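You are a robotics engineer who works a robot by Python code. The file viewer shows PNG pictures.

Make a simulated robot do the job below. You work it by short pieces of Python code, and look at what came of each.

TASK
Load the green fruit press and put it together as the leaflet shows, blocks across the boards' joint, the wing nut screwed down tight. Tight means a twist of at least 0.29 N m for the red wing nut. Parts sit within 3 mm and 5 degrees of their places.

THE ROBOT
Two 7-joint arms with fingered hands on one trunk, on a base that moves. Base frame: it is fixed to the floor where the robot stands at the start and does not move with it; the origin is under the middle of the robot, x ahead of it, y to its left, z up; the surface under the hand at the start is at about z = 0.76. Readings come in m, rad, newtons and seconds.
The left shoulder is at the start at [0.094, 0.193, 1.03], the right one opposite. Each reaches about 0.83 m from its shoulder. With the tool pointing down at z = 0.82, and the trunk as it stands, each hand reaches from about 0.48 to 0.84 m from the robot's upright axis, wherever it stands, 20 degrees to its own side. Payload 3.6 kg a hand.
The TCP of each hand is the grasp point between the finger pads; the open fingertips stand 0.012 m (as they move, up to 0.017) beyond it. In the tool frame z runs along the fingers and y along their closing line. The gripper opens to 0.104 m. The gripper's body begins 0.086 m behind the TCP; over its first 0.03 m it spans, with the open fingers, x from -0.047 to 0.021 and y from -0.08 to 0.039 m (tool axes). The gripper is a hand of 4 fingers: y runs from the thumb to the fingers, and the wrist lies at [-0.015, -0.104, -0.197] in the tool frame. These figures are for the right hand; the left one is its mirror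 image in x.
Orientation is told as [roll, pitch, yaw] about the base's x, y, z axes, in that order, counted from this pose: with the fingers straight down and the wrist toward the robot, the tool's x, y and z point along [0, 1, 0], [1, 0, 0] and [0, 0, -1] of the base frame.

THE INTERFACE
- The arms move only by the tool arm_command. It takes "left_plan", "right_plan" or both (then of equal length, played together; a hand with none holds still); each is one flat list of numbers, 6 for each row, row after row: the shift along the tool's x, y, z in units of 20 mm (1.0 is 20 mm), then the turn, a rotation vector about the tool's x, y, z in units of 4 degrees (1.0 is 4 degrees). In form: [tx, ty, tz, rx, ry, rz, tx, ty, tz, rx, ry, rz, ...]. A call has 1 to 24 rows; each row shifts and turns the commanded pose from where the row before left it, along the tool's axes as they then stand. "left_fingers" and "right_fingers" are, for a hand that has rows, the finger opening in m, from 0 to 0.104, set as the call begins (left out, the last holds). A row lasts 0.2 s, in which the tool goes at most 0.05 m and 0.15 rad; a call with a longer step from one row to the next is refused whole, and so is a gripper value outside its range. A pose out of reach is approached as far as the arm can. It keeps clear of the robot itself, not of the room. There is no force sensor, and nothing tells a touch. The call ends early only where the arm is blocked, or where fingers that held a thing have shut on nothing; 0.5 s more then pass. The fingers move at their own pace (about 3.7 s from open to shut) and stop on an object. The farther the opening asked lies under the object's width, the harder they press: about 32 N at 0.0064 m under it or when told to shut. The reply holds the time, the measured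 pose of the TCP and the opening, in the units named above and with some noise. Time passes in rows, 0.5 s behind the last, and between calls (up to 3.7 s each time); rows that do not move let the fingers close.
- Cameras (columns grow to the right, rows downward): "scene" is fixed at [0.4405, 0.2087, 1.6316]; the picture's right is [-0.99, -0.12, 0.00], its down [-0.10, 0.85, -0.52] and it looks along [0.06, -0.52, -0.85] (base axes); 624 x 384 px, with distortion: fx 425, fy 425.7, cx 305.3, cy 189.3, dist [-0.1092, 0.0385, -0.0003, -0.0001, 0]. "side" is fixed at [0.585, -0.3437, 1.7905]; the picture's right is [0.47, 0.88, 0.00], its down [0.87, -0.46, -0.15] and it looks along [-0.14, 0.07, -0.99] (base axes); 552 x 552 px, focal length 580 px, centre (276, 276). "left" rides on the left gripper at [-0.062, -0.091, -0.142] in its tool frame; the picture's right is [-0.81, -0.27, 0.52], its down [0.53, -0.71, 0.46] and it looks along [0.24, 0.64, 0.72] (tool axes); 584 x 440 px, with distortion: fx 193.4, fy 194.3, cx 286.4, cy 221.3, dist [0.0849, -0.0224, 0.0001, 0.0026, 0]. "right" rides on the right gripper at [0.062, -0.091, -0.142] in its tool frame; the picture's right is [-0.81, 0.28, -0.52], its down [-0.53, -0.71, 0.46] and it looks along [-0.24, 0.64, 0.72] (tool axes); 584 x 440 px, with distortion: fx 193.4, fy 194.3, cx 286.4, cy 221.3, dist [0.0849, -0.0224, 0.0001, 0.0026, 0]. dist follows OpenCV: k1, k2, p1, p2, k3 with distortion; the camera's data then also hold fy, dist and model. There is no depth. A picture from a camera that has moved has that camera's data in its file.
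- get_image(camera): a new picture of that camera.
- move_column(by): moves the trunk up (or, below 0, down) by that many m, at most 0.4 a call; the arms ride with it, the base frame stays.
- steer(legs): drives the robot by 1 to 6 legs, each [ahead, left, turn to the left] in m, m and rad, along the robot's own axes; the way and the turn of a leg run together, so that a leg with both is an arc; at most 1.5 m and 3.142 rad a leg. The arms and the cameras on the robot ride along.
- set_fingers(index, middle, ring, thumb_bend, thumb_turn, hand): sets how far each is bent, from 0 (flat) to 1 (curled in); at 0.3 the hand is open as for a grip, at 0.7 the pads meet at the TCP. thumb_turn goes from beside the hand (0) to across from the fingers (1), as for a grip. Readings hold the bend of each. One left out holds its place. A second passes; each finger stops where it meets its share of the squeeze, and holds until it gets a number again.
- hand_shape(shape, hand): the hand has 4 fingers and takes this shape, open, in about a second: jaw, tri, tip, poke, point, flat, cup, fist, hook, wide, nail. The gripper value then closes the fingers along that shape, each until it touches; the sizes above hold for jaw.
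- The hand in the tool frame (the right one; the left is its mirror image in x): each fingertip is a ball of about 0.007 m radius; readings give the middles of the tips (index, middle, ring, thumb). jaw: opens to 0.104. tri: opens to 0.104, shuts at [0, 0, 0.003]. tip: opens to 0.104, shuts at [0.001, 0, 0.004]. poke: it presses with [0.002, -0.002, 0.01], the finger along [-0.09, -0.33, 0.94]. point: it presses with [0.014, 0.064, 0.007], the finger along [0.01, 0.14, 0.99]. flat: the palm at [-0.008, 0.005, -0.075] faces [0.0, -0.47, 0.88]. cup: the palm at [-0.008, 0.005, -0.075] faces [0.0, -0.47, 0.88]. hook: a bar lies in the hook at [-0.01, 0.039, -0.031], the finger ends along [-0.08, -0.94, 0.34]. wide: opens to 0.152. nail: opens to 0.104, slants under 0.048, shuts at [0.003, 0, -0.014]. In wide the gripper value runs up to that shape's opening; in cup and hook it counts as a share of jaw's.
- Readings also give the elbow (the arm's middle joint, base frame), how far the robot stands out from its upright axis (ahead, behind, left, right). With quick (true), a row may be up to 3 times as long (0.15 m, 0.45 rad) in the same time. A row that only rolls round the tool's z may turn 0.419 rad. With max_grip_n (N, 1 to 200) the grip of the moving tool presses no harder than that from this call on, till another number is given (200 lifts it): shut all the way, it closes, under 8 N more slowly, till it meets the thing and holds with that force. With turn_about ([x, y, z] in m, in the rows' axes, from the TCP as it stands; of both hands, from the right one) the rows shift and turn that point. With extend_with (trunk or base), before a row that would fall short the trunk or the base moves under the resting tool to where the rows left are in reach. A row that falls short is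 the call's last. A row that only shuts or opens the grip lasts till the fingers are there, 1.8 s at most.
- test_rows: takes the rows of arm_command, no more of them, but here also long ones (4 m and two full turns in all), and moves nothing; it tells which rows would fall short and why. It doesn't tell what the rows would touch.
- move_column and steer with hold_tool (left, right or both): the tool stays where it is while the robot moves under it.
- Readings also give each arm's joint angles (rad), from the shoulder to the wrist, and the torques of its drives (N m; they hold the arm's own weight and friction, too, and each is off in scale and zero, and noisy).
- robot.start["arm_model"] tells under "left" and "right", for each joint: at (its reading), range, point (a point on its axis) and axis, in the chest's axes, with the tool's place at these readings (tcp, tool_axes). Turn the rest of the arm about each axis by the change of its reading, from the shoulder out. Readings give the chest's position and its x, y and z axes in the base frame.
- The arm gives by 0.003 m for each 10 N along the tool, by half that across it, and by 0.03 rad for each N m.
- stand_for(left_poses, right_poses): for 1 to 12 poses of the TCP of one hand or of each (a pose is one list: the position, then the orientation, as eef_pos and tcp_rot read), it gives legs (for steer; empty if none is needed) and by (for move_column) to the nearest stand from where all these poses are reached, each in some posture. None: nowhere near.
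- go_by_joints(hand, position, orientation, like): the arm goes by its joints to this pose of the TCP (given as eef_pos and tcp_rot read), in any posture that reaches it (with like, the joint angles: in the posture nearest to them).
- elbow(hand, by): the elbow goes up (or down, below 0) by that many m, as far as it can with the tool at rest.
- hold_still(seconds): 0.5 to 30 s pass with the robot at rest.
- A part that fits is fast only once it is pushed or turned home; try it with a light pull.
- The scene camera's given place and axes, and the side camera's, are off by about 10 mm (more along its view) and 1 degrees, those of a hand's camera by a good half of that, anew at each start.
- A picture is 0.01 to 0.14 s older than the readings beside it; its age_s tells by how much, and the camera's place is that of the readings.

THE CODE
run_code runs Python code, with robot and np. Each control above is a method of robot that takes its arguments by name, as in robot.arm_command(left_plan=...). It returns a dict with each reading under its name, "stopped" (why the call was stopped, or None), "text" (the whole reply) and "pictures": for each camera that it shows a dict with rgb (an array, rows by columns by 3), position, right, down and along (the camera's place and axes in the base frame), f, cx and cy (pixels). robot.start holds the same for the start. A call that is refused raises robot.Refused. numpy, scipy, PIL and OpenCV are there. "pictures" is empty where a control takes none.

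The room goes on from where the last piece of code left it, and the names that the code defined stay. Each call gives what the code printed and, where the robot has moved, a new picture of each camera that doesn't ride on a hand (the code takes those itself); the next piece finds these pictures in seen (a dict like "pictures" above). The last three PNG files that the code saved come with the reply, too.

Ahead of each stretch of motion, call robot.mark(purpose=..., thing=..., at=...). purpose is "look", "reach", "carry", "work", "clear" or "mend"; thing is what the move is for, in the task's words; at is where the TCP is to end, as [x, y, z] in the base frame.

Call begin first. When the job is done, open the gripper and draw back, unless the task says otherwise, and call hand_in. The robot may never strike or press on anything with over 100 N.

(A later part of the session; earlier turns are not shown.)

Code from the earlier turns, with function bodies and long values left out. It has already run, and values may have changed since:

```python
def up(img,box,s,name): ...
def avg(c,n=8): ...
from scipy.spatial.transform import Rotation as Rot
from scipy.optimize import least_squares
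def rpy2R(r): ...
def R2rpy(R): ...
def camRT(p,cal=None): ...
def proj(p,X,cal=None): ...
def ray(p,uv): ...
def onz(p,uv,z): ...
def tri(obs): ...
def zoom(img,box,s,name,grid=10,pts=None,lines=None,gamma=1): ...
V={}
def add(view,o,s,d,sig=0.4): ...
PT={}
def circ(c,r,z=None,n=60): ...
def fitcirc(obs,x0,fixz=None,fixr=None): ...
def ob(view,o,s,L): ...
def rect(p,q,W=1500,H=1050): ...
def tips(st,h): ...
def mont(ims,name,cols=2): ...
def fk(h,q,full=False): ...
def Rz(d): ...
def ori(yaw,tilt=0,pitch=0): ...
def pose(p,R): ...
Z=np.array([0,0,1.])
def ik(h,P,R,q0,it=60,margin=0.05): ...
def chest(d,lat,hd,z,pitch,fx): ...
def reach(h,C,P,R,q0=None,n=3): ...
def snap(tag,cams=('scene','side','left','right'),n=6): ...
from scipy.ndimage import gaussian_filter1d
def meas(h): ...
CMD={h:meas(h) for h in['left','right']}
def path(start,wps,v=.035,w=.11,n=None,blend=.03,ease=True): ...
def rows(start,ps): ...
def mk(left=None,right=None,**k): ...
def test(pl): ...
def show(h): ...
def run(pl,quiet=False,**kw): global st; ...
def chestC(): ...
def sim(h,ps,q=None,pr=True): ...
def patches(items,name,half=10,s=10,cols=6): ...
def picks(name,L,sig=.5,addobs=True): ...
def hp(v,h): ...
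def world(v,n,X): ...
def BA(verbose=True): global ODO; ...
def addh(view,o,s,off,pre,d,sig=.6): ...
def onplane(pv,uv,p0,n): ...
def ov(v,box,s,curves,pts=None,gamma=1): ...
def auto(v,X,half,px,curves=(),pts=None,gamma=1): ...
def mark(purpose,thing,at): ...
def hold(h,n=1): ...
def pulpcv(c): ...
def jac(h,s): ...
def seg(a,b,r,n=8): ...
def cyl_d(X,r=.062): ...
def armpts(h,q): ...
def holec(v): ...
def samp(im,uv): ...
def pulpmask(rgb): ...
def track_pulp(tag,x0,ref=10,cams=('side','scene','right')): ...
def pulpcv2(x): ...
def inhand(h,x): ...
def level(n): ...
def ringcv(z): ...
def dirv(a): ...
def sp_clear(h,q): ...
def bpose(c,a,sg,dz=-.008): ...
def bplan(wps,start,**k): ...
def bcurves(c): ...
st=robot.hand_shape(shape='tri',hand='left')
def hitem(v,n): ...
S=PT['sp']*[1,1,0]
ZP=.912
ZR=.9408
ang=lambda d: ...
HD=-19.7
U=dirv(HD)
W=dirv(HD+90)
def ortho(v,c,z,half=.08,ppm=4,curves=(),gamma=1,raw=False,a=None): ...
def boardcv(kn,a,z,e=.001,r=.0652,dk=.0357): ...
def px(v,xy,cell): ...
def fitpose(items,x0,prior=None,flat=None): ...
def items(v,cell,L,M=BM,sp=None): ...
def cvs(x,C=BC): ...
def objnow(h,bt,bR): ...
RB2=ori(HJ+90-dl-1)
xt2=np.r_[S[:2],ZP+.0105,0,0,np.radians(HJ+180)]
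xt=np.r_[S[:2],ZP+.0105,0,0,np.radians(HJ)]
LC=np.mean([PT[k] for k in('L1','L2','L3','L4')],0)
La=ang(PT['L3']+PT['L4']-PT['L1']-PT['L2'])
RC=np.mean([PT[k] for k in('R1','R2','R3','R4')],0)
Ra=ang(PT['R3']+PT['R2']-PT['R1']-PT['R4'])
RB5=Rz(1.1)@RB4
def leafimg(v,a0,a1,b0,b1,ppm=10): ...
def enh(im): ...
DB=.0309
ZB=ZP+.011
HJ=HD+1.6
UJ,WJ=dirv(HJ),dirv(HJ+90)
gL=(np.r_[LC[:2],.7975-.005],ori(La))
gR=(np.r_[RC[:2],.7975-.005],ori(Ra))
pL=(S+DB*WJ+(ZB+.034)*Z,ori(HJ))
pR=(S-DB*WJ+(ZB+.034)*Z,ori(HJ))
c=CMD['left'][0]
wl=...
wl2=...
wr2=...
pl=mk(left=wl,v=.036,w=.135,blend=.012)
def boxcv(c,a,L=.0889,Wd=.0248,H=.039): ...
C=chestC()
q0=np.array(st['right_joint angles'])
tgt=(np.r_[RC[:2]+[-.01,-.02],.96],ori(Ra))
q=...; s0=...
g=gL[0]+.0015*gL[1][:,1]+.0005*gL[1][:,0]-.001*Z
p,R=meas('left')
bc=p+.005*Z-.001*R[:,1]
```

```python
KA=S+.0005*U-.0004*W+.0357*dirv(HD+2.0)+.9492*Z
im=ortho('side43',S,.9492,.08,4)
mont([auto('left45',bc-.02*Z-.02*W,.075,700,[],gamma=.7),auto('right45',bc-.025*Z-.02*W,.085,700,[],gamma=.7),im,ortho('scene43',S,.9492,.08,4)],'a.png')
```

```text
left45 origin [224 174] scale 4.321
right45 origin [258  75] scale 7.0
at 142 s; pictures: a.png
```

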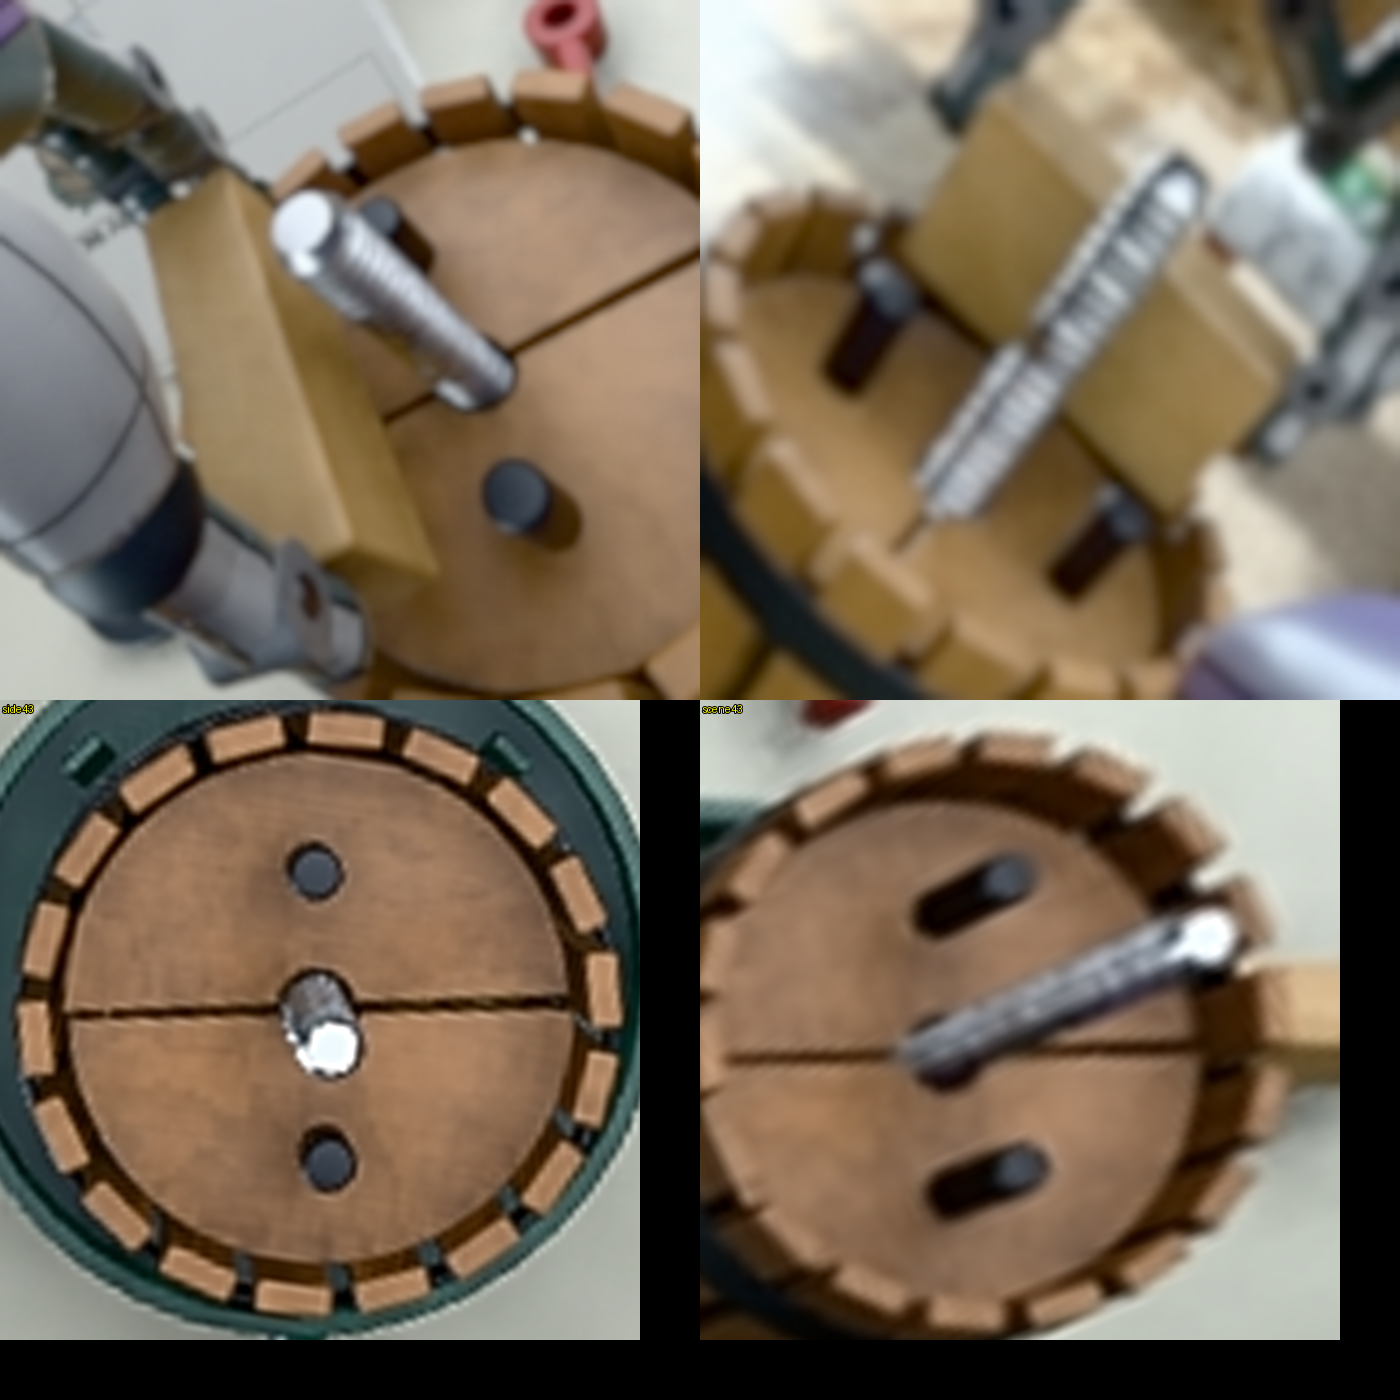

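```python
def opt(v,xy,z0,z,n=640,ppm=4,c=None):
    c=S if c is None else c
    X=c*[1,1,0]+z0*Z-(xy[0]-n/2)/ppm/1e3*W-(xy[1]-n/2)/ppm/1e3*U; return onz(V[v],proj(V[v],X)[0],z)
LM=[PT['sp'],PT['nut'],opt('side43',(316,175),.9492,.9492),opt('side43',(329,464),.9492,.9492)]
LM+=[opt('side43',(a,b-700),.9492,ZR) for a,b in[(343,731),(440,755),(521,814),(246,741),(158,781),(578,895),(603,989),(596,1088),(550,1178),(481,1248),(391,1291),(293,1298),(198,1273),(117,1217),(60,1133),(36,1039),(46,940),(87,851)]]
LM=np.array(LM); print('basket centre',(LM[4:].mean(0)-S)@U,(LM[4:].mean(0)-S)@W)
def register(v,cell,L):
    p=V[v]; p.setdefault('orig',{k:p[k].copy() for k in('position','right','down','along')}); p.update(p['orig'])
    uv=np.array([px(v,q,cell) for q in L]); pr=proj(p,LM); ix=[np.argmin(np.linalg.norm(pr-q,axis=1)) for q in uv]
    def mod(d): Rr=Rot.from_rotvec(d[3:]); o=p['orig']; return dict(position=o['position']+d[:3],right=Rr.apply(o['right']),down=Rr.apply(o['down']),along=Rr.apply(o['along']))
    s=least_squares(lambda d:np.r_[(proj({**p,**mod(d)},LM[ix])-uv).ravel()/.6,d[:3]/.0025,d[3:]/.006],np.zeros(6),x_scale=.001)
    p.update(mod(s.x)); print(v,ix,(s.x*1e3).round(1),(s.fun[:-6]*.6).round(1))
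register('left45',700,[(303,222),(383,217),(516,497),(382,122),(459,92),(548,84),(648,110),(561,13)])
register('right45',700,[(1188,168),(887,283),(1122,513)])
h_,w_=.04445,.0124
KM=dict(FR=[h_,-w_,0],FL=[h_,w_,0],NR=[-h_,-w_,0],NL=[-h_,w_,0])
KM.update({k+'b':[v[0],v[1],-.039] for k,v in list(KM.items())})
it=items('left45',700,[('FR',(226,168)),('FL',(146,220)),('NR',(352,549)),('NRb',(438,571))],KM)+items('right45',700,[('NR',(989,100)),('FR',(1280,385)),('NRb',(905,260)),('FRb',(1175,515))],KM)
x=fitpose(it,np.r_[bc,0,0,np.radians(HJ)])
KC=boxcv(np.zeros(3),0)
b_=cvs(x,[np.array([[0,0,-.039]])])[0][0]-S; print('bottom centre UJ,WJ',b_@UJ,b_@WJ,b_[2])
mont([auto('left45',bc-.02*Z-.02*W,.075,700,cvs(x,KC),gamma=.7),auto('right45',bc-.025*Z-.02*W,.085,700,cvs(x,KC),gamma=.7)],'a.png')
```

```text
basket centre 0.00040724027890457577 -0.00020138119968142598
left45 [np.int64(0), np.int64(2), np.int64(3), np.int64(4), np.int64(5), np.int64(6), np.int64(9), np.int64(1)] [ 0.5  1.   0.4  1.7 -3.8  4.4] [ 1.   0.7 -1.2  0.4 -0.  -1.1 -2.5  0.5 -0.6 -0.3  1.   0.2  1.  -0.4  0.8  0.3]
right45 [np.int64(0), np.int64(3), np.int64(2)] [ 0.5  1.  -0.5 -1.6 -5.2  0.3] [-0.6 -0.5  0.6  0.9  0.1 -0.4]
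off U,W mm [ 0.8 33.1] z 0.9842 yaw-HD 0.7 normal U,W deg [-1.6  0.4] rms 0.49 sd [0.6 0.6 0.8] [1.7 0.8 0.8]
bottom centre UJ,WJ 0.0027777164631929176 0.03271096523432845 0.9452378141241968
left45 origin [227 174] scale 4.321
right45 origin [258  74] scale 7.0
at 142 s; pictures: a.png
```

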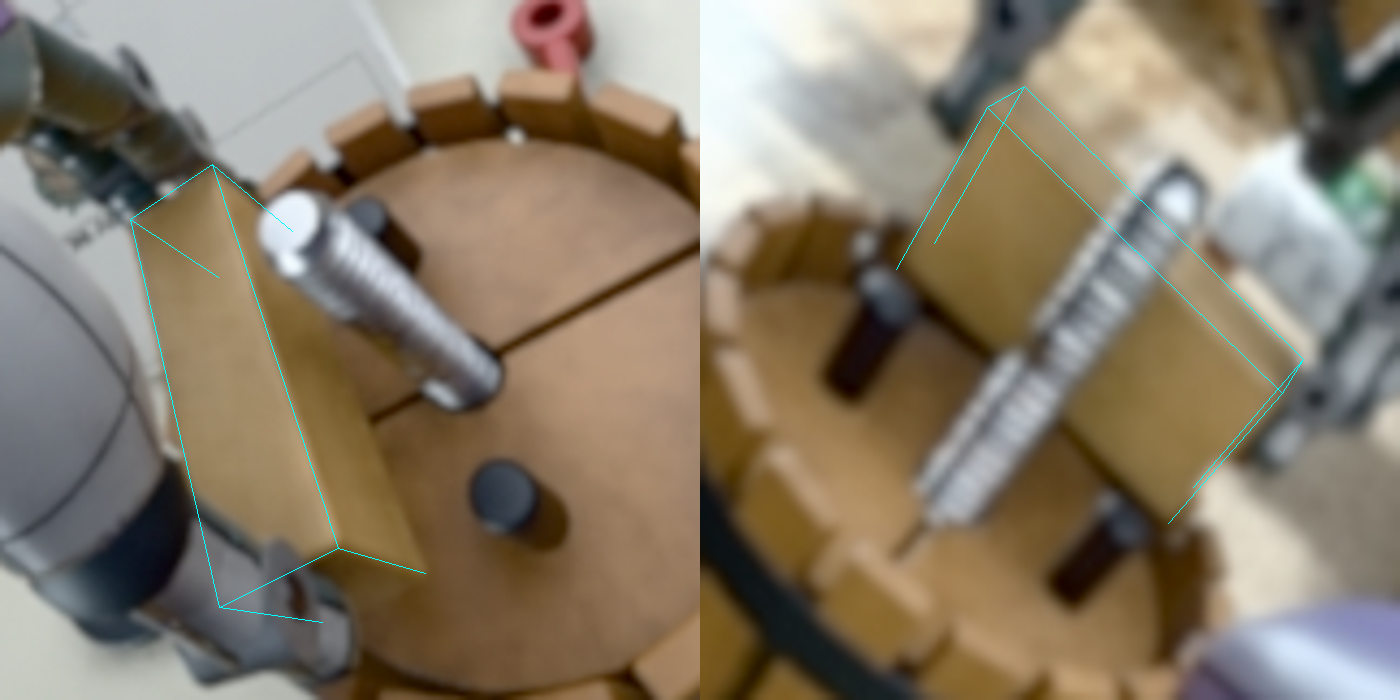

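```python
xm=x.copy(); xm[:3]=cvs(x,[np.array([[0,0,-.028]])])[0][0]
bt,bR=inhand('left',xm)
tg=S+DB*WJ
RL=Rz(.8)@pL[1]
c=CMD['left'][0]+(tg-xm[:3])*[1,1,0]+.0005*UJ
run({'left':[(c-.003*Z,RL),(c-.009*Z,RL),(c-.015*Z,RL),(c-.019*Z,RL)]}); xm=objnow('left',bt,bR); print((xm[:3]-tg)@UJ,(xm[:3]-tg)@WJ)
snap(46)
bc=xm[:3]+.028*Z
mont([auto('left46',bc-.02*Z-.02*W,.075,700,[],gamma=.7),auto('right46',bc-.005*Z-.02*W,.085,700,[],gamma=.7)],'a.png')
```

```text
t 143.3 chest [0.126, -0.232, 1.1939]
left pos [ 0.4904 -0.3191  0.9598] err mm [ 1.2  1.8 -0.2] rot err deg [ 0.17 -0.23 -0.12] w 0.0846 bend [0.38, 0.37, 1.0, 0.37, 0.98]
   tips [[-0.0088, 0.0493, 0.004], [0.0095, 0.0504, 0.0037], [0.0256, -0.0041, -0.0653], [-0.0005, -0.0517, 0.0026]]
   q [2.248, 0.539, -1.888, 2.342, 0.93, -1.499, 1.927] tau [9.36, 0.53, 6.38, -0.32, -0.63, -0.15, -0.16] elbow [0.5138, -0.0216, 1.2338]
object off U,W [ 0.2 31.7] z 0.9367 yaw-HD 1.3
0.0010662480634824468 0.0007600370142605981
left46 origin [224 172] scale 4.375
right46 origin [259  76] scale 7.0
at 143 s; pictures: scene, side, a.png
```

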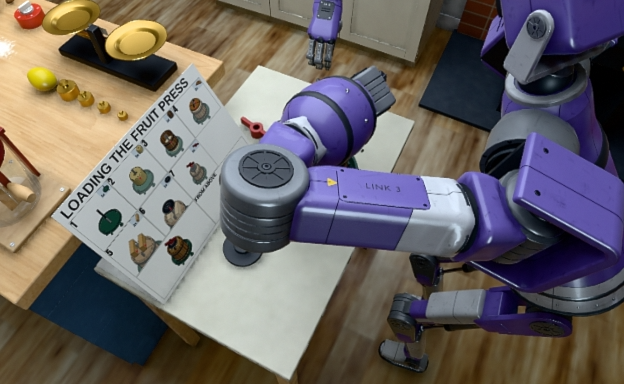

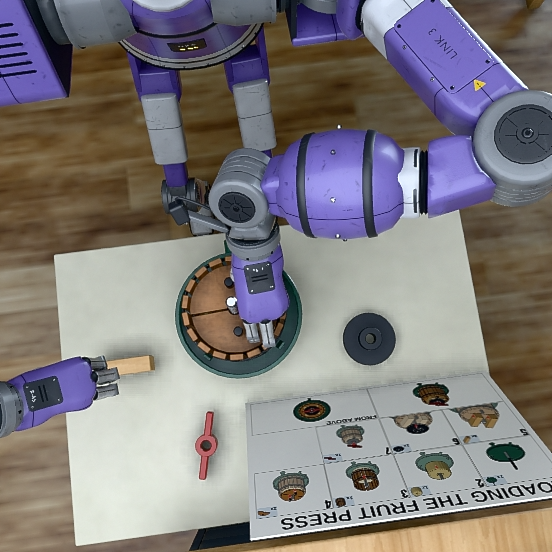

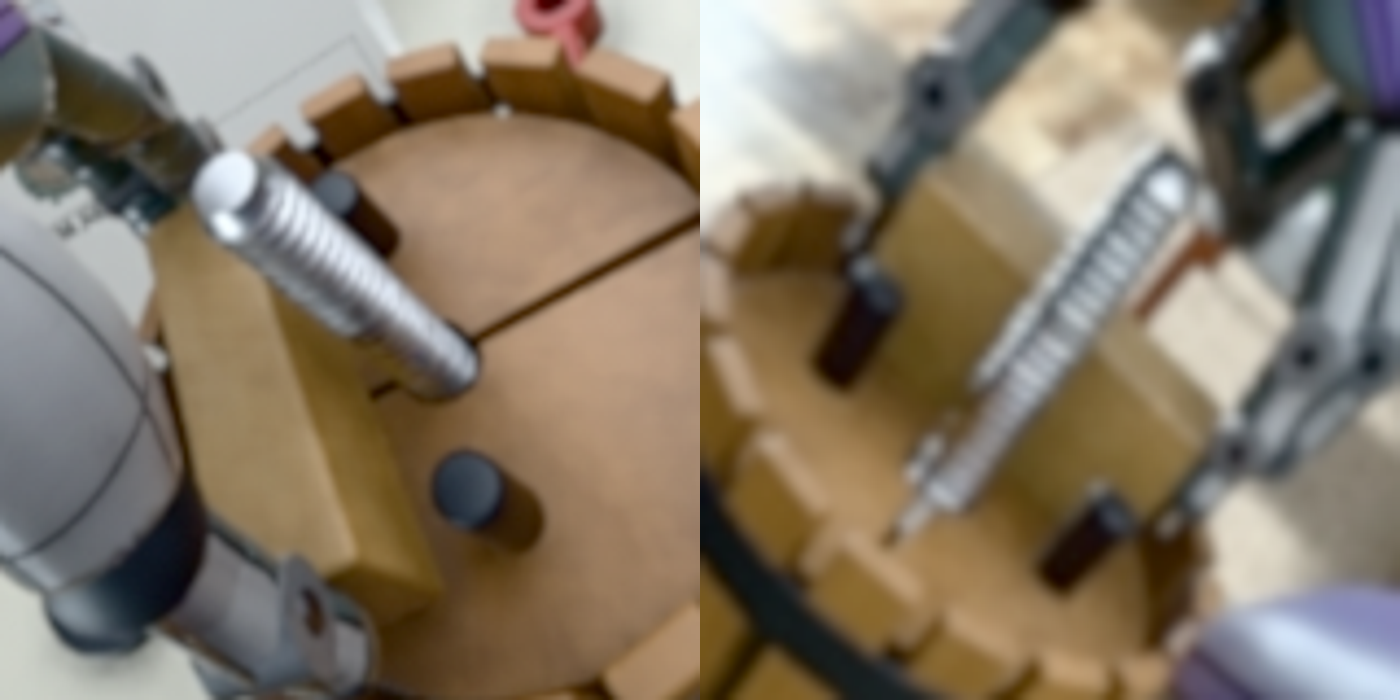

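```python
c=CMD['left'][0]-.0009*UJ-.0007*WJ
run({'left':[(c-.0005*Z,RL),(c-.0018*Z,RL),(c-.0031*Z,RL)]}); xm=objnow('left',bt,bR); print((xm[:3]-tg)@UJ,(xm[:3]-tg)@WJ)
hl=(np.array([.60,-.16,.97]),ori(-88))
mark('clear','block',hl[0])
run(hold('left',1),left_fingers=.099,quiet=True)
c=CMD['left'][0]
run(mk(left=[(c+.035*Z,RL,.018),(c+.04*Z+.06*WJ+.04*UJ,ori(-35)),hl],blend=.012,w=.135),quiet=True)
snap(47)
tL=boxcv(S+DB*WJ+(ZB+.039)*Z,HJ); tR=boxcv(S-DB*WJ+(ZB+.039)*Z,HJ)
mont([ortho(v,S,ZB+.039,.08,4,tL+cvs(xt)+cvs(xt2)) for v in['side47','scene47']]+[auto(v,S+.95*Z,.085,640,tL) for v in['left47','right47']],'a.png')
```

```text
t 144.4 chest [0.1261, -0.232, 1.1939]
left pos [ 0.4893 -0.3218  0.9565] err mm [ 1.1 -0.5 -0.4] rot err deg [ 0.17 -0.23 -0.06] w 0.0847 bend [0.38, 0.37, 1.0, 0.37, 0.98]
   tips [[-0.0088, 0.0493, 0.004], [0.0095, 0.0504, 0.0037], [0.0256, -0.0041, -0.0653], [-0.0005, -0.0517, 0.0026]]
   q [2.239, 0.534, -1.892, 2.34, 0.922, -1.503, 1.934] tau [9.48, 0.0, 6.37, 0.11, -0.5, -0.22, -0.1] elbow [0.5133, -0.0281, 1.2336]
object off U,W [ 0.1 28.8] z 0.9334 yaw-HD 1.4
0.0008588966065152121 -0.0021456204838616335
left47 origin [267  50] scale 5.4237
right47 origin [253  82] scale 6.4
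at 149 s; pictures: scene, side, a.png
```

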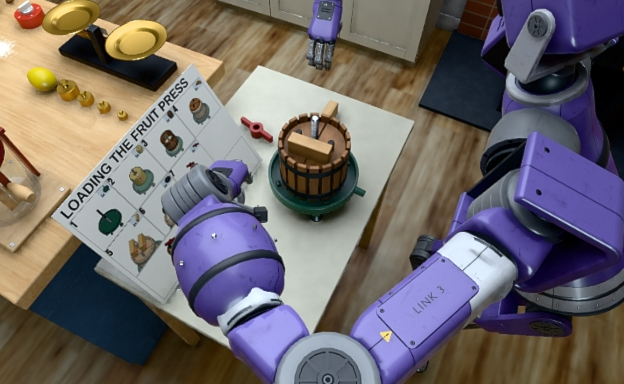

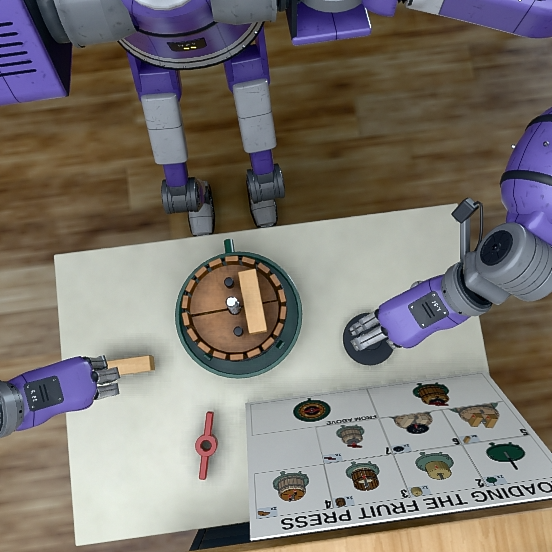

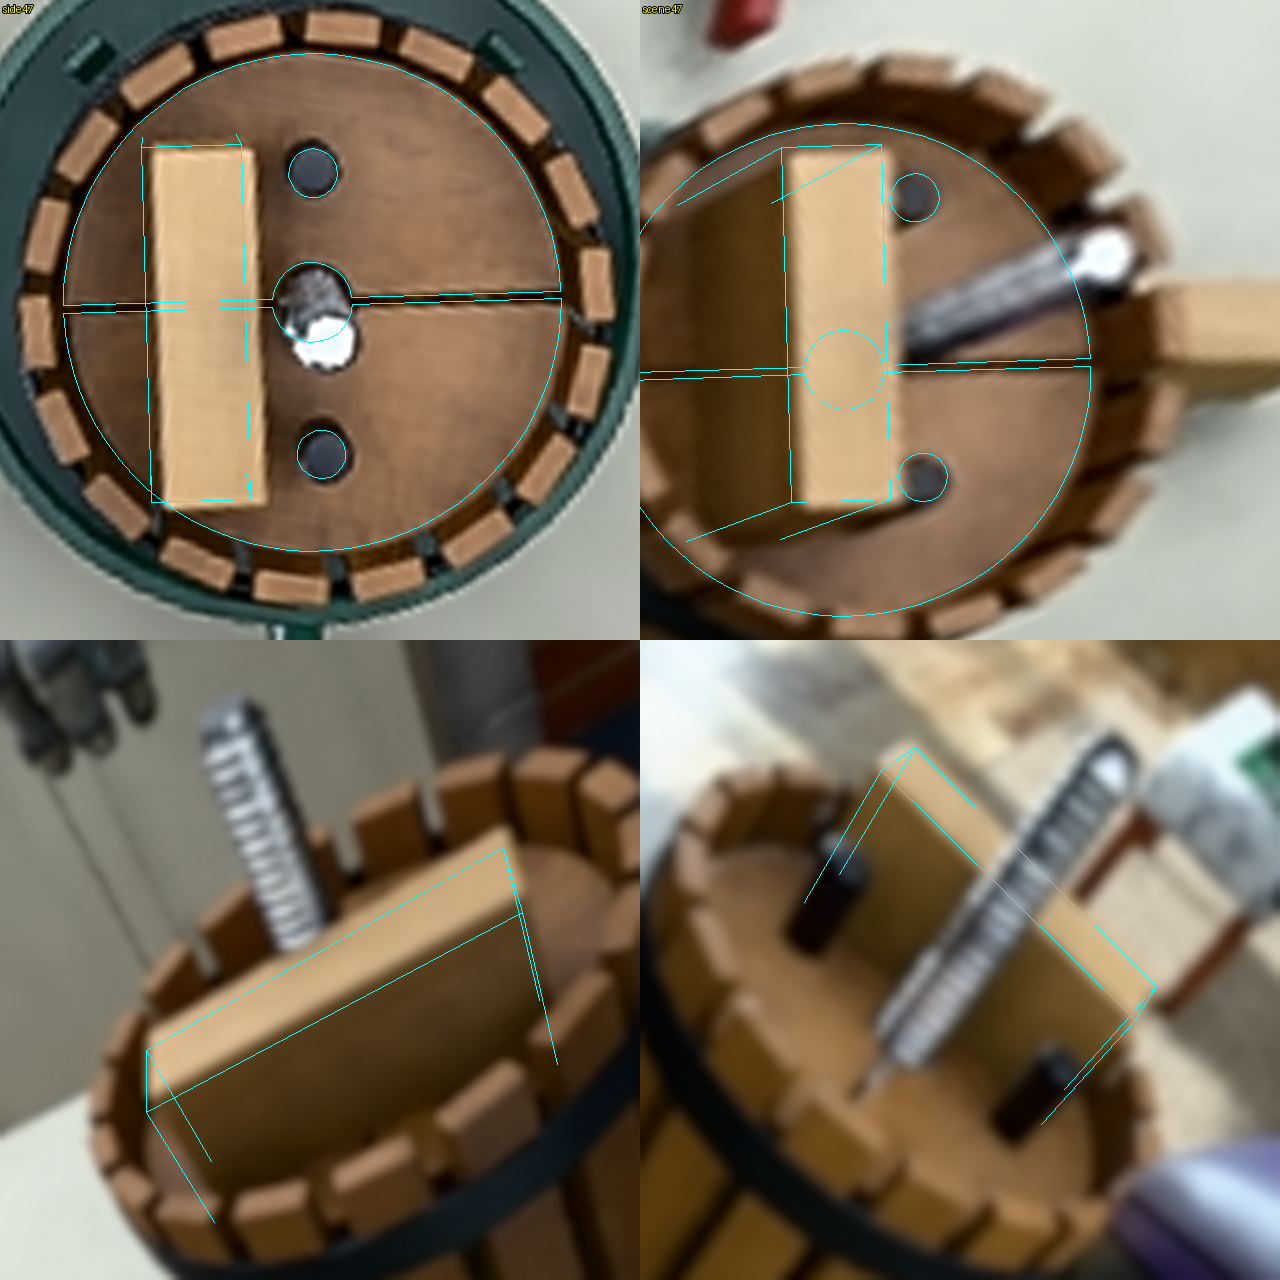

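```python
def blockpose(v,c0,a0=None):
    a0=HJ if a0 is None else a0
    im,X=ortho(v,c0,ZB+.039,.06,5,raw=True,a=a0); L=im.astype(float).sum(2); n=L.shape[0]; t=(np.arange(n)+.5-n/2)/5
    def edge(pr,lo,hi,sg):
        g=sg*np.gradient(gaussian_filter1d(pr,2)); m=(t>lo)&(t<hi); i=np.argmax(np.where(m,g,-1e9)); w=np.clip(g[i-6:i+7],0,None)**2; return (w*t[i-6:i+7]).sum()/w.sum()
    Ws=[]
    for lo,hi in[(-40,-18),(18,40)]:
        pr=L[(t>lo)&(t<hi)].mean(0); e1,e2=edge(pr,-19,-6,1),edge(pr,6,19,-1); Ws.append((-(e1+e2)/2,e2-e1))
    wc=np.mean([w[0] for w in Ws]); pr=L[:,abs(t+wc)<8].mean(1); e1,e2=edge(pr,-51,-38,1),edge(pr,38,51,-1)
    r=dict(U=round(-(e1+e2)/2,1),W=round(wc,1),yaw=round(np.degrees((Ws[0][0]-Ws[1][0])/58),1),L=round(e2-e1,1),wd=round(Ws[0][1],1)); print(v,{k:float(x) for k,x in r.items()}); return r
b0=blockpose('side47',tg); blockpose('scene47',tg)
cur=tg+b0['U']*1e-3*UJ+b0['W']*1e-3*WJ
g=np.array([.4893,-.3218,.9572])-[.001,.001,0]
mark('mend','block',g)
run(mk(left=[(g+.04*Z+.06*WJ+.04*UJ,ori(-35)),(g+.03*Z,RL),(g,RL,.012)],blend=.012,w=.135),left_fingers=.102)
snap(48)
cL=boxcv(cur+(ZB+.039)*Z,HJ+b0['yaw'])
mont([auto('left48',tg+.945*Z-.02*W,.075,700,cL,LM,gamma=.7),auto('right48',tg+.95*Z-.02*W,.085,700,cL,gamma=.7)],'a.png')
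```

```text
side47 {'U': -1.5, 'W': -3.1, 'yaw': 0.4, 'L': 89.3, 'wd': 25.5}
scene47 {'U': -1.6, 'W': -2.3, 'yaw': 0.4, 'L': 89.0, 'wd': 25.6}
t 151.9 chest [0.1262, -0.2331, 1.1943]
left pos [ 0.4895 -0.3224  0.9564] err mm [ 1.2  0.4 -0.8] rot err deg [-0.11 -0.15 -0.12] w 0.1 bend [0.32, 0.31, 0.95, 0.32, 0.97]
   tips [[-0.0085, 0.0555, 0.0043], [0.0087, 0.058, 0.0038], [0.0248, -0.0074, -0.0556], [0.0002, -0.0592, 0.0025]]
   q [2.271, 0.522, -1.925, 2.339, 0.929, -1.473, 1.958] tau [9.59, 0.53, 6.31, 0.19, -0.48, -0.12, -0.2] elbow [0.5141, -0.03, 1.2388]
left48 origin [222 173] scale 4.375
right48 origin [256  81] scale 7.1429
at 152 s; pictures: scene, side, a.png
```

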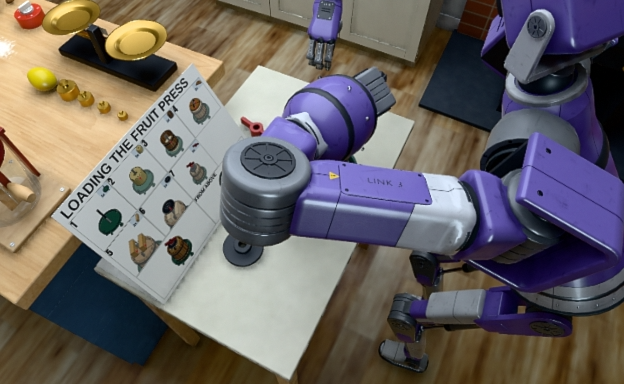

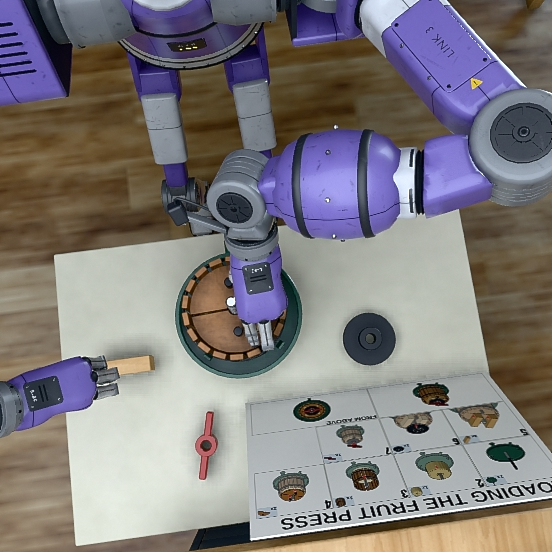

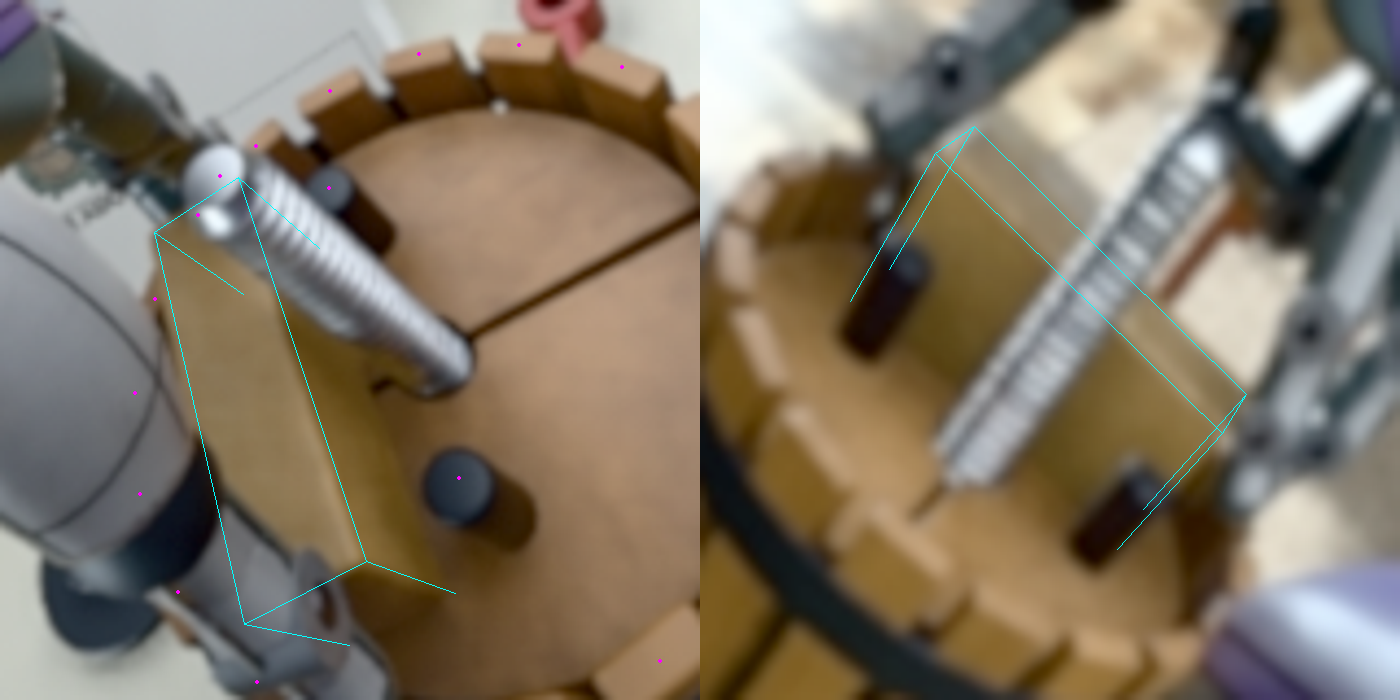

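```python
show('left'); show('right')
print(CMD['left'], cur, tg, b0)
print([k for k in st.keys()])
```

```text
left pos [ 0.4895 -0.3224  0.9564] err mm [ 1.2  0.4 -0.8] rot err deg [-0.11 -0.15 -0.12] w 0.1 bend [0.32, 0.31, 0.95, 0.32, 0.97]
   tips [[-0.0085, 0.0555, 0.0043], [0.0087, 0.058, 0.0038], [0.0248, -0.0074, -0.0556], [0.0002, -0.0592, 0.0025]]
   q [2.271, 0.522, -1.925, 2.339, 0.929, -1.473, 1.958] tau [9.59, 0.53, 6.31, 0.19, -0.48, -0.12, -0.2] elbow [0.5141, -0.03, 1.2388]
right pos [ 0.4708 -0.5794  0.9611] err mm [0.8 0.6 1.1] rot err deg [-0.07 -0.05 -0.24] w 0.0258 bend [0.6, 0.6, 0.6, 0.6, 1.0]
   tips [[0.0065, 0.02, 0.004], [-0.0108, 0.0203, 0.0044], [-0.0281, 0.0195, 0.0001], [-0.0006, -0.0211, 0.0029]]
   q [-0.728, 2.253, 0.906, 1.532, -0.614, 1.086, 1.63] tau [14.12, 2.64, 6.99, -2.24, 0.71, 0.06, -0.16] elbow [0.1914, -0.7021, 1.2469]
(array([ 0.4883, -0.3228,  0.9572]), array([[ 0.2974,  0.9548,  0.    ],
       [ 0.9548, -0.2974,  0.    ],
       [ 0.    ,  0.    , -1.    ]])) [ 0.4893 -0.3222  0.    ] [ 0.4917 -0.3197  0.    ] {'U': np.float64(-1.5), 'W': np.float64(-3.1), 'yaw': np.float64(0.4), 'L': np.float64(89.3), 'wd': np.float64(25.5)}
['stopped', 'text', 't', 'left_eef_pos', 'left_tcp_rot', 'left_width', 'left_shape', 'left_bend', 'left_fingertips', 'left_joint angles', 'left_joint torques', 'left_elbow', 'right_eef_pos', 'right_tcp_rot', 'right_width', 'right_shape', 'right_bend', 'right_fingertips', 'right_joint angles', 'right_joint torques', 'right_elbow', "left joints allow a turn about the tool's z of", 'trunk travel left (down, up)', 'robot x, y, heading', 'stands out', 'chest position', 'chest axes', 'pictures']
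at 152 s; pictures: none, as the robot has not moved
```

```python
run(hold('left',1),left_fingers=0.)
snap(49)
c3=np.r_[tg[:2],ZB+.039]
mont([auto('left48',c3,.07,480,[tL]),auto('left49',c3,.07,480,[tL]),auto('right48',c3,.07,480,[tL]),auto('right49',c3,.07,480,[tL])],'a.png')
mont([auto('side48',c3,.08,480,[tL]),auto('side49',c3,.08,480,[tL]),auto('scene48',c3,.08,480,[tL]),auto('scene49',c3,.08,480,[tL])],'b.png')
print(tips(st,'left'))
```

```text
t 153.4 chest [0.1261, -0.2332, 1.1943]
left pos [ 0.4893 -0.3223  0.9567] err mm [ 1.   0.5 -0.5] rot err deg [-0.11 -0.15 -0.12] w 0.0916 bend [0.35, 0.37, 0.99, 0.34, 0.98]
   tips [[-0.0094, 0.0519, 0.0049], [0.0087, 0.0505, 0.0046], [0.0242, -0.007, -0.0606], [-0.0002, -0.0517, 0.0027]]
   q [2.271, 0.522, -1.925, 2.339, 0.927, -1.475, 1.958] tau [9.23, -0.58, 6.17, -0.24, -0.51, -0.26, -0.13] elbow [0.5134, -0.0298, 1.2408]
left48 origin [196 179] scale 3.0769
Traceback (most recent call last):
  File "code81", line 4, in <module>
    mont([auto('left48',c3,.07,480,[tL]),auto('left49',c3,.07,480,[tL]),auto('right48',c3,.07,480,[tL]),auto('right49',c3,.07,480,[tL])],'a.png')
          ~~~~^^^^^^^^^^^^^^^^^^^^^^^^^^
  File "code19", line 8, in auto
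    return ov(v,(o[0],o[1],o[0]+2*h,o[1]+2*h),s,curves,pts,gamma)
  File "code19", line 4, in ov
    def ov(v,box,s,curves,pts=None,gamma=1): return zoom(V[v],box,s,None,lines=[proj(V[v],c) for c in curves],pts=None if pts is None else proj(V[v],pts),gamma=gamma)
                                                                                ~~~~^^^^^^^^
  File "code5", line 15, in proj
    R,t=camRT(p,cal); Y=(np.atleast_2d(X)-t)@R
                         ~~~~~~~~~~~~~^^^
ValueError: setting an array element with a sequence. The requested array has an inhomogeneous shape after 1 dimensions. The detected shape was (5,) + inhomogeneous part.
at 153 s; pictures: scene, side
```

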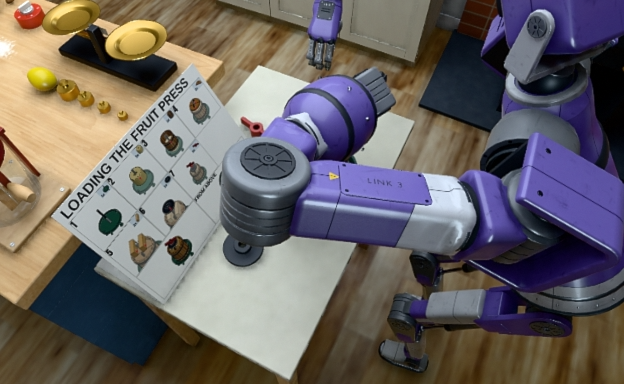

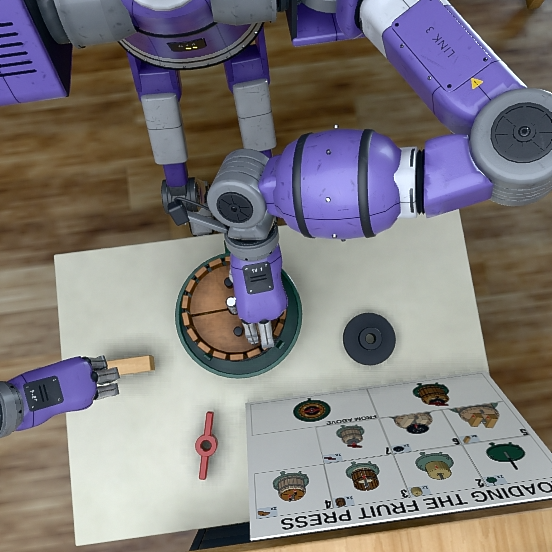

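```python
mont([auto('left48',c3,.07,480,tL),auto('left49',c3,.07,480,tL),auto('right48',c3,.07,480,tL),auto('right49',c3,.07,480,tL)],'a.png')
T=tips(st,'left'); print(np.c_[(T-S)@UJ,(T-S)@WJ,T[:,2]])
```

```text
left48 origin [196 179] scale 3.0769
left49 origin [196 179] scale 3.0769
right48 origin [273  80] scale 6.0
right49 origin [273  80] scale 6.0
[[ 0.0506  0.0189  0.952 ]
 [ 0.0489  0.037   0.9522]
 [-0.0089  0.0518  1.0173]
 [-0.0532  0.0268  0.9538]]
at 153 s; pictures: a.png
```

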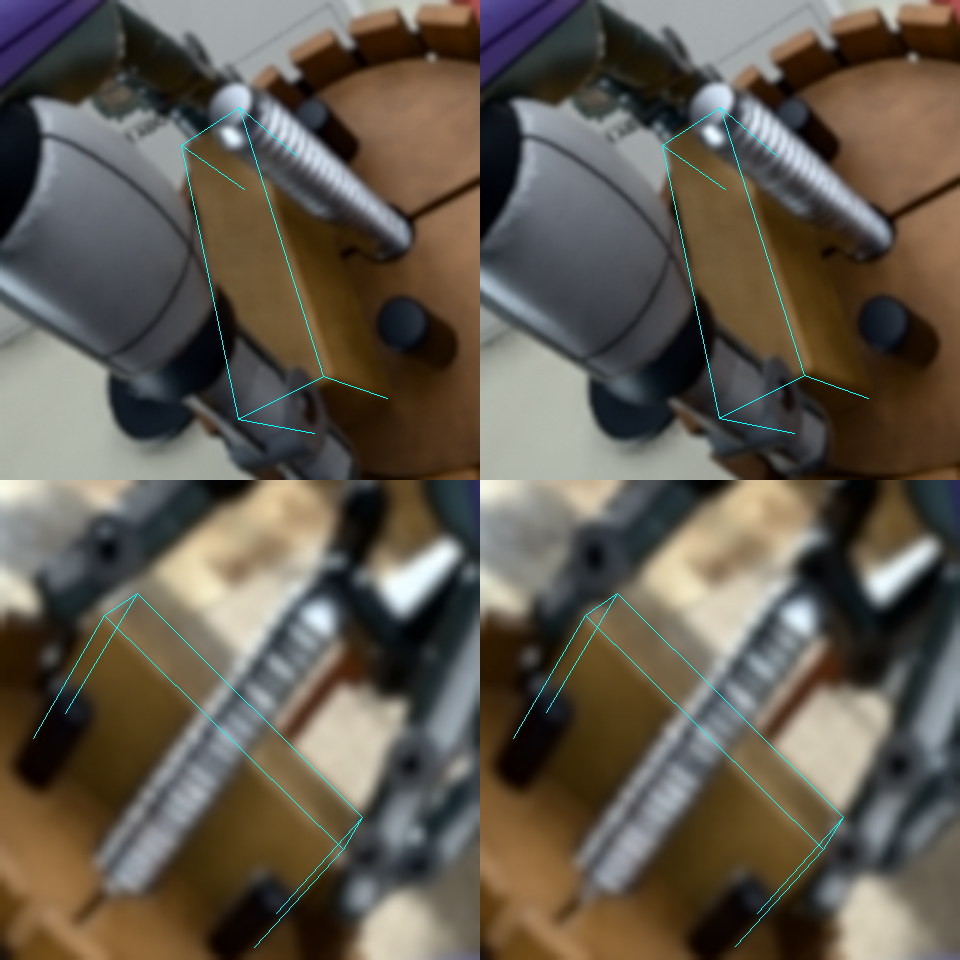

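```python
p0,R0L=CMD['left']; m0=meas('left')[0]
d=.0031*WJ+.0015*UJ
mark('mend','block',p0+d)
run({'left':[(p0+.002*Z+.4*d,R0L),(p0+.002*Z+d,R0L),(p0+d,R0L)]})
dm=meas('left')[0]-m0; print('moved',1e3*dm@UJ,1e3*dm@WJ,1e3*dm[2])
snap(50)
mont([auto('left49',c3,.07,480,tL),auto('left50',c3,.07,480,tL),auto('right49',c3,.07,480,tL),auto('right50',c3,.07,480,tL)],'a.png')
T=tips(st,'left'); print(np.c_[(T-S)@UJ,(T-S)@WJ,T[:,2]])
```

```text
t 154.5 chest [0.126, -0.2331, 1.1943]
left pos [ 0.4915 -0.3196  0.9579] err mm [0.8 0.7 0.7] rot err deg [-0.14 -0.26 -0.12] w 0.0927 bend [0.34, 0.37, 1.0, 0.34, 0.98]
   tips [[-0.0094, 0.0537, 0.005], [0.0087, 0.0505, 0.0046], [0.025, -0.005, -0.0656], [0.0001, -0.0523, 0.0036]]
   q [2.271, 0.536, -1.927, 2.342, 0.923, -1.47, 1.95] tau [8.89, -0.57, 5.92, -0.24, -0.42, -0.21, -0.09] elbow [0.5133, -0.0226, 1.2394]
moved 1.2523082495781355 3.249880620582601 1.1999999999999789
left49 origin [196 179] scale 3.0769
left50 origin [198 179] scale 3.038
right49 origin [273  80] scale 6.0
right50 origin [273  80] scale 6.0
[[ 0.0536  0.0222  0.9532]
 [ 0.0502  0.0402  0.9535]
 [-0.0058  0.0559  1.0234]
 [-0.0525  0.0304  0.954 ]]
at 154 s; pictures: scene, side, a.png
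```

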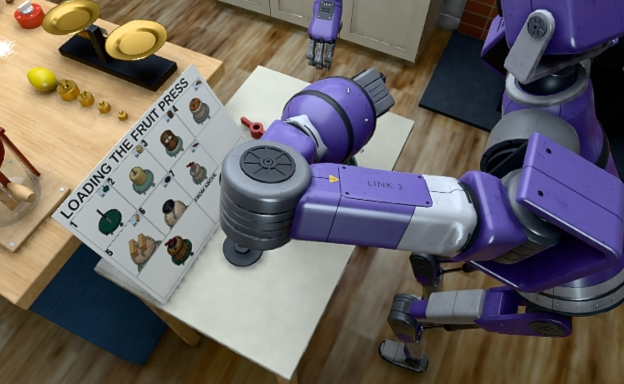

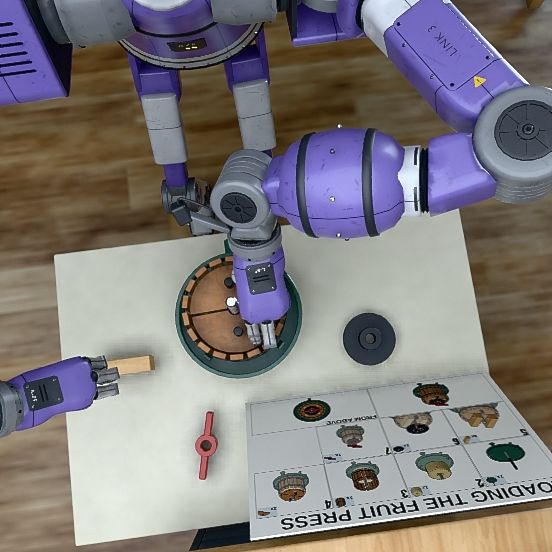

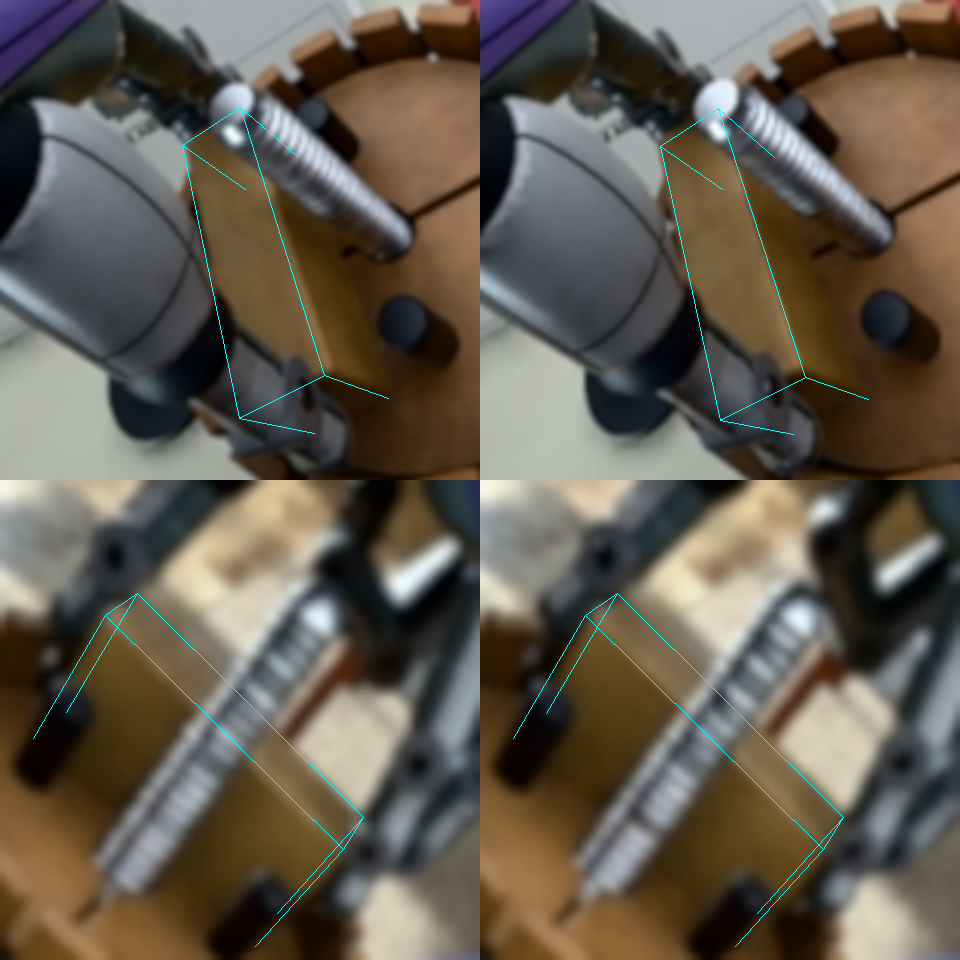

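```python
p1=CMD['left'][0]
run({'left':[(p1-.0013*Z,R0L)]})
dm=meas('left')[0]-m0; print('moved',1e3*dm@UJ,1e3*dm@WJ,1e3*dm[2])
if abs(1e3*dm@WJ-3.1)<1.0 and abs(1e3*dm@UJ-1.5)<1.2 and dm[2]<.0008:
    mark('clear','block',hl[0])
    run(hold('left',1),left_fingers=.102)
    c=CMD['left'][0]
    T=tips(st,'left'); print(np.c_[(T-S)@UJ,(T-S)@WJ,T[:,2]])
    run(mk(left=[(c+.035*Z,R0L,.015),(c+.04*Z+.06*WJ+.04*UJ,ori(-35)),(np.array(hl[0]),hl[1])]))
    snap(51)
    b1=blockpose('side51',tg); b1s=blockpose('scene51',tg)
    mont([ortho('side51',np.r_[S[:2],0],ZB+.039,.09,3,tL+tR),ortho('scene51',np.r_[S[:2],0],ZB+.039,.09,3,tL+tR)],'a.png')
```

```text
t 154.9 chest [0.1258, -0.2329, 1.1944]
left pos [ 0.4918 -0.319   0.9575] err mm [1.1 1.3 1.6] rot err deg [-0.08 -0.45 -0.17] w 0.0923 bend [0.34, 0.37, 1.0, 0.34, 0.98]
   tips [[-0.0094, 0.0537, 0.005], [0.0087, 0.0505, 0.0046], [0.025, -0.005, -0.0656], [0.0001, -0.0523, 0.0036]]
   q [2.269, 0.532, -1.927, 2.34, 0.92, -1.471, 1.95] tau [8.44, -0.85, 5.62, -0.37, -0.2, 0.07, -0.1] elbow [0.5146, -0.0233, 1.2404]
moved 1.351057111288056 3.9133929884484875 0.8000000000000229
at 155 s; pictures: scene, side
```

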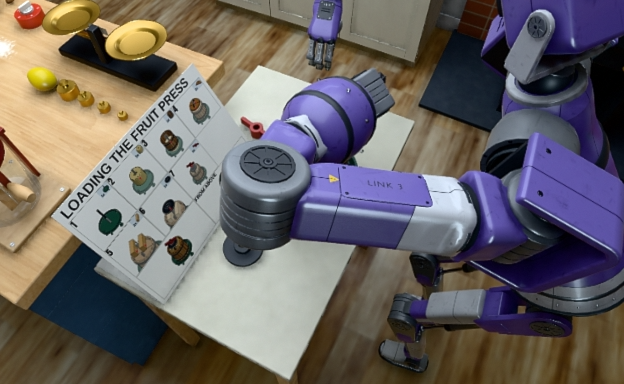

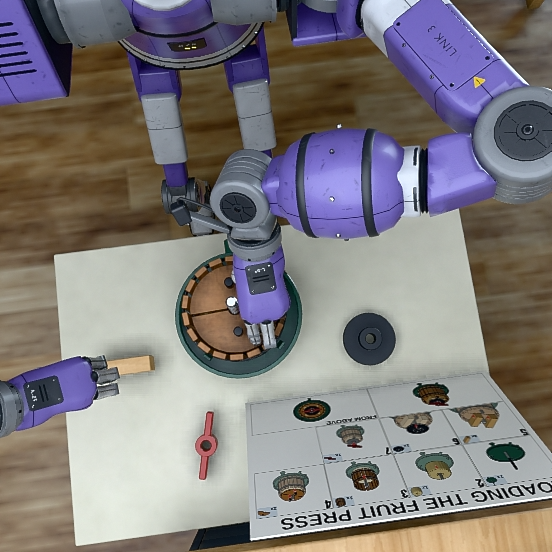

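```python
mark('clear','block',hl[0])
run(hold('left',1),left_fingers=.102)
c=CMD['left'][0]
T=tips(st,'left'); print(np.c_[(T-S)@UJ,(T-S)@WJ,T[:,2]])
uu=(T-S)@UJ
if min(uu[0],uu[1])>.0535 and uu[3]<-.0535:
    run(mk(left=[(c+.035*Z,R0L,.015),(c+.04*Z+.06*WJ+.04*UJ,ori(-35)),(np.array(hl[0]),hl[1])]))
    snap(51)
    b1=blockpose('side51',tg); b1s=blockpose('scene51',tg)
    mont([ortho('side51',np.r_[S[:2],0],ZB+.039,.09,3,tL+tR),ortho('scene51',np.r_[S[:2],0],ZB+.039,.09,3,tL+tR)],'a.png')
```

```text
t 156.6 chest [0.1261, -0.2332, 1.1943]
left pos [ 0.4923 -0.32    0.9562] err mm [1.6 0.3 0.3] rot err deg [-0.12 -0.2  -0.12] w 0.0982 bend [0.32, 0.31, 0.99, 0.33, 0.97]
   tips [[-0.0085, 0.0554, 0.0037], [0.0096, 0.0583, 0.0037], [0.0245, -0.0062, -0.0616], [0.0, -0.0572, 0.0024]]
   q [2.267, 0.531, -1.927, 2.337, 0.92, -1.47, 1.95] tau [9.67, 0.13, 6.37, 0.06, -0.42, -0.2, -0.14] elbow [0.5146, -0.0233, 1.2404]
[[ 0.0562  0.0229  0.9527]
 [ 0.0589  0.0411  0.9527]
 [-0.0061  0.0553  1.0178]
 [-0.0565  0.0301  0.9536]]
t 160.0 chest [0.1261, -0.2331, 1.1948]
left pos [ 0.6014 -0.1592  0.9708] err mm [1.4 0.8 0.8] rot err deg [-0.06  0.06  0.17] w 0.1021 bend [0.32, 0.31, 0.95, 0.33, 0.97]
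   tips [[-0.0085, 0.0554, 0.0037], [0.0096, 0.0583, 0.0037], [0.0249, -0.0074, -0.0559], [0.0, -0.058, 0.0014]]
   q [2.269, 1.222, -1.916, 1.861, 2.035, -0.906, -0.738] tau [8.15, -3.02, 7.75, -0.2, 0.51, 0.41, -0.09] elbow [0.4255, 0.166, 1.2053]
side51 {'U': -0.1, 'W': 0.4, 'yaw': 0.0, 'L': 89.4, 'wd': 25.4}
scene51 {'U': -0.2, 'W': 1.0, 'yaw': 0.1, 'L': 89.0, 'wd': 25.4}
at 160 s; pictures: scene, side, a.png
```

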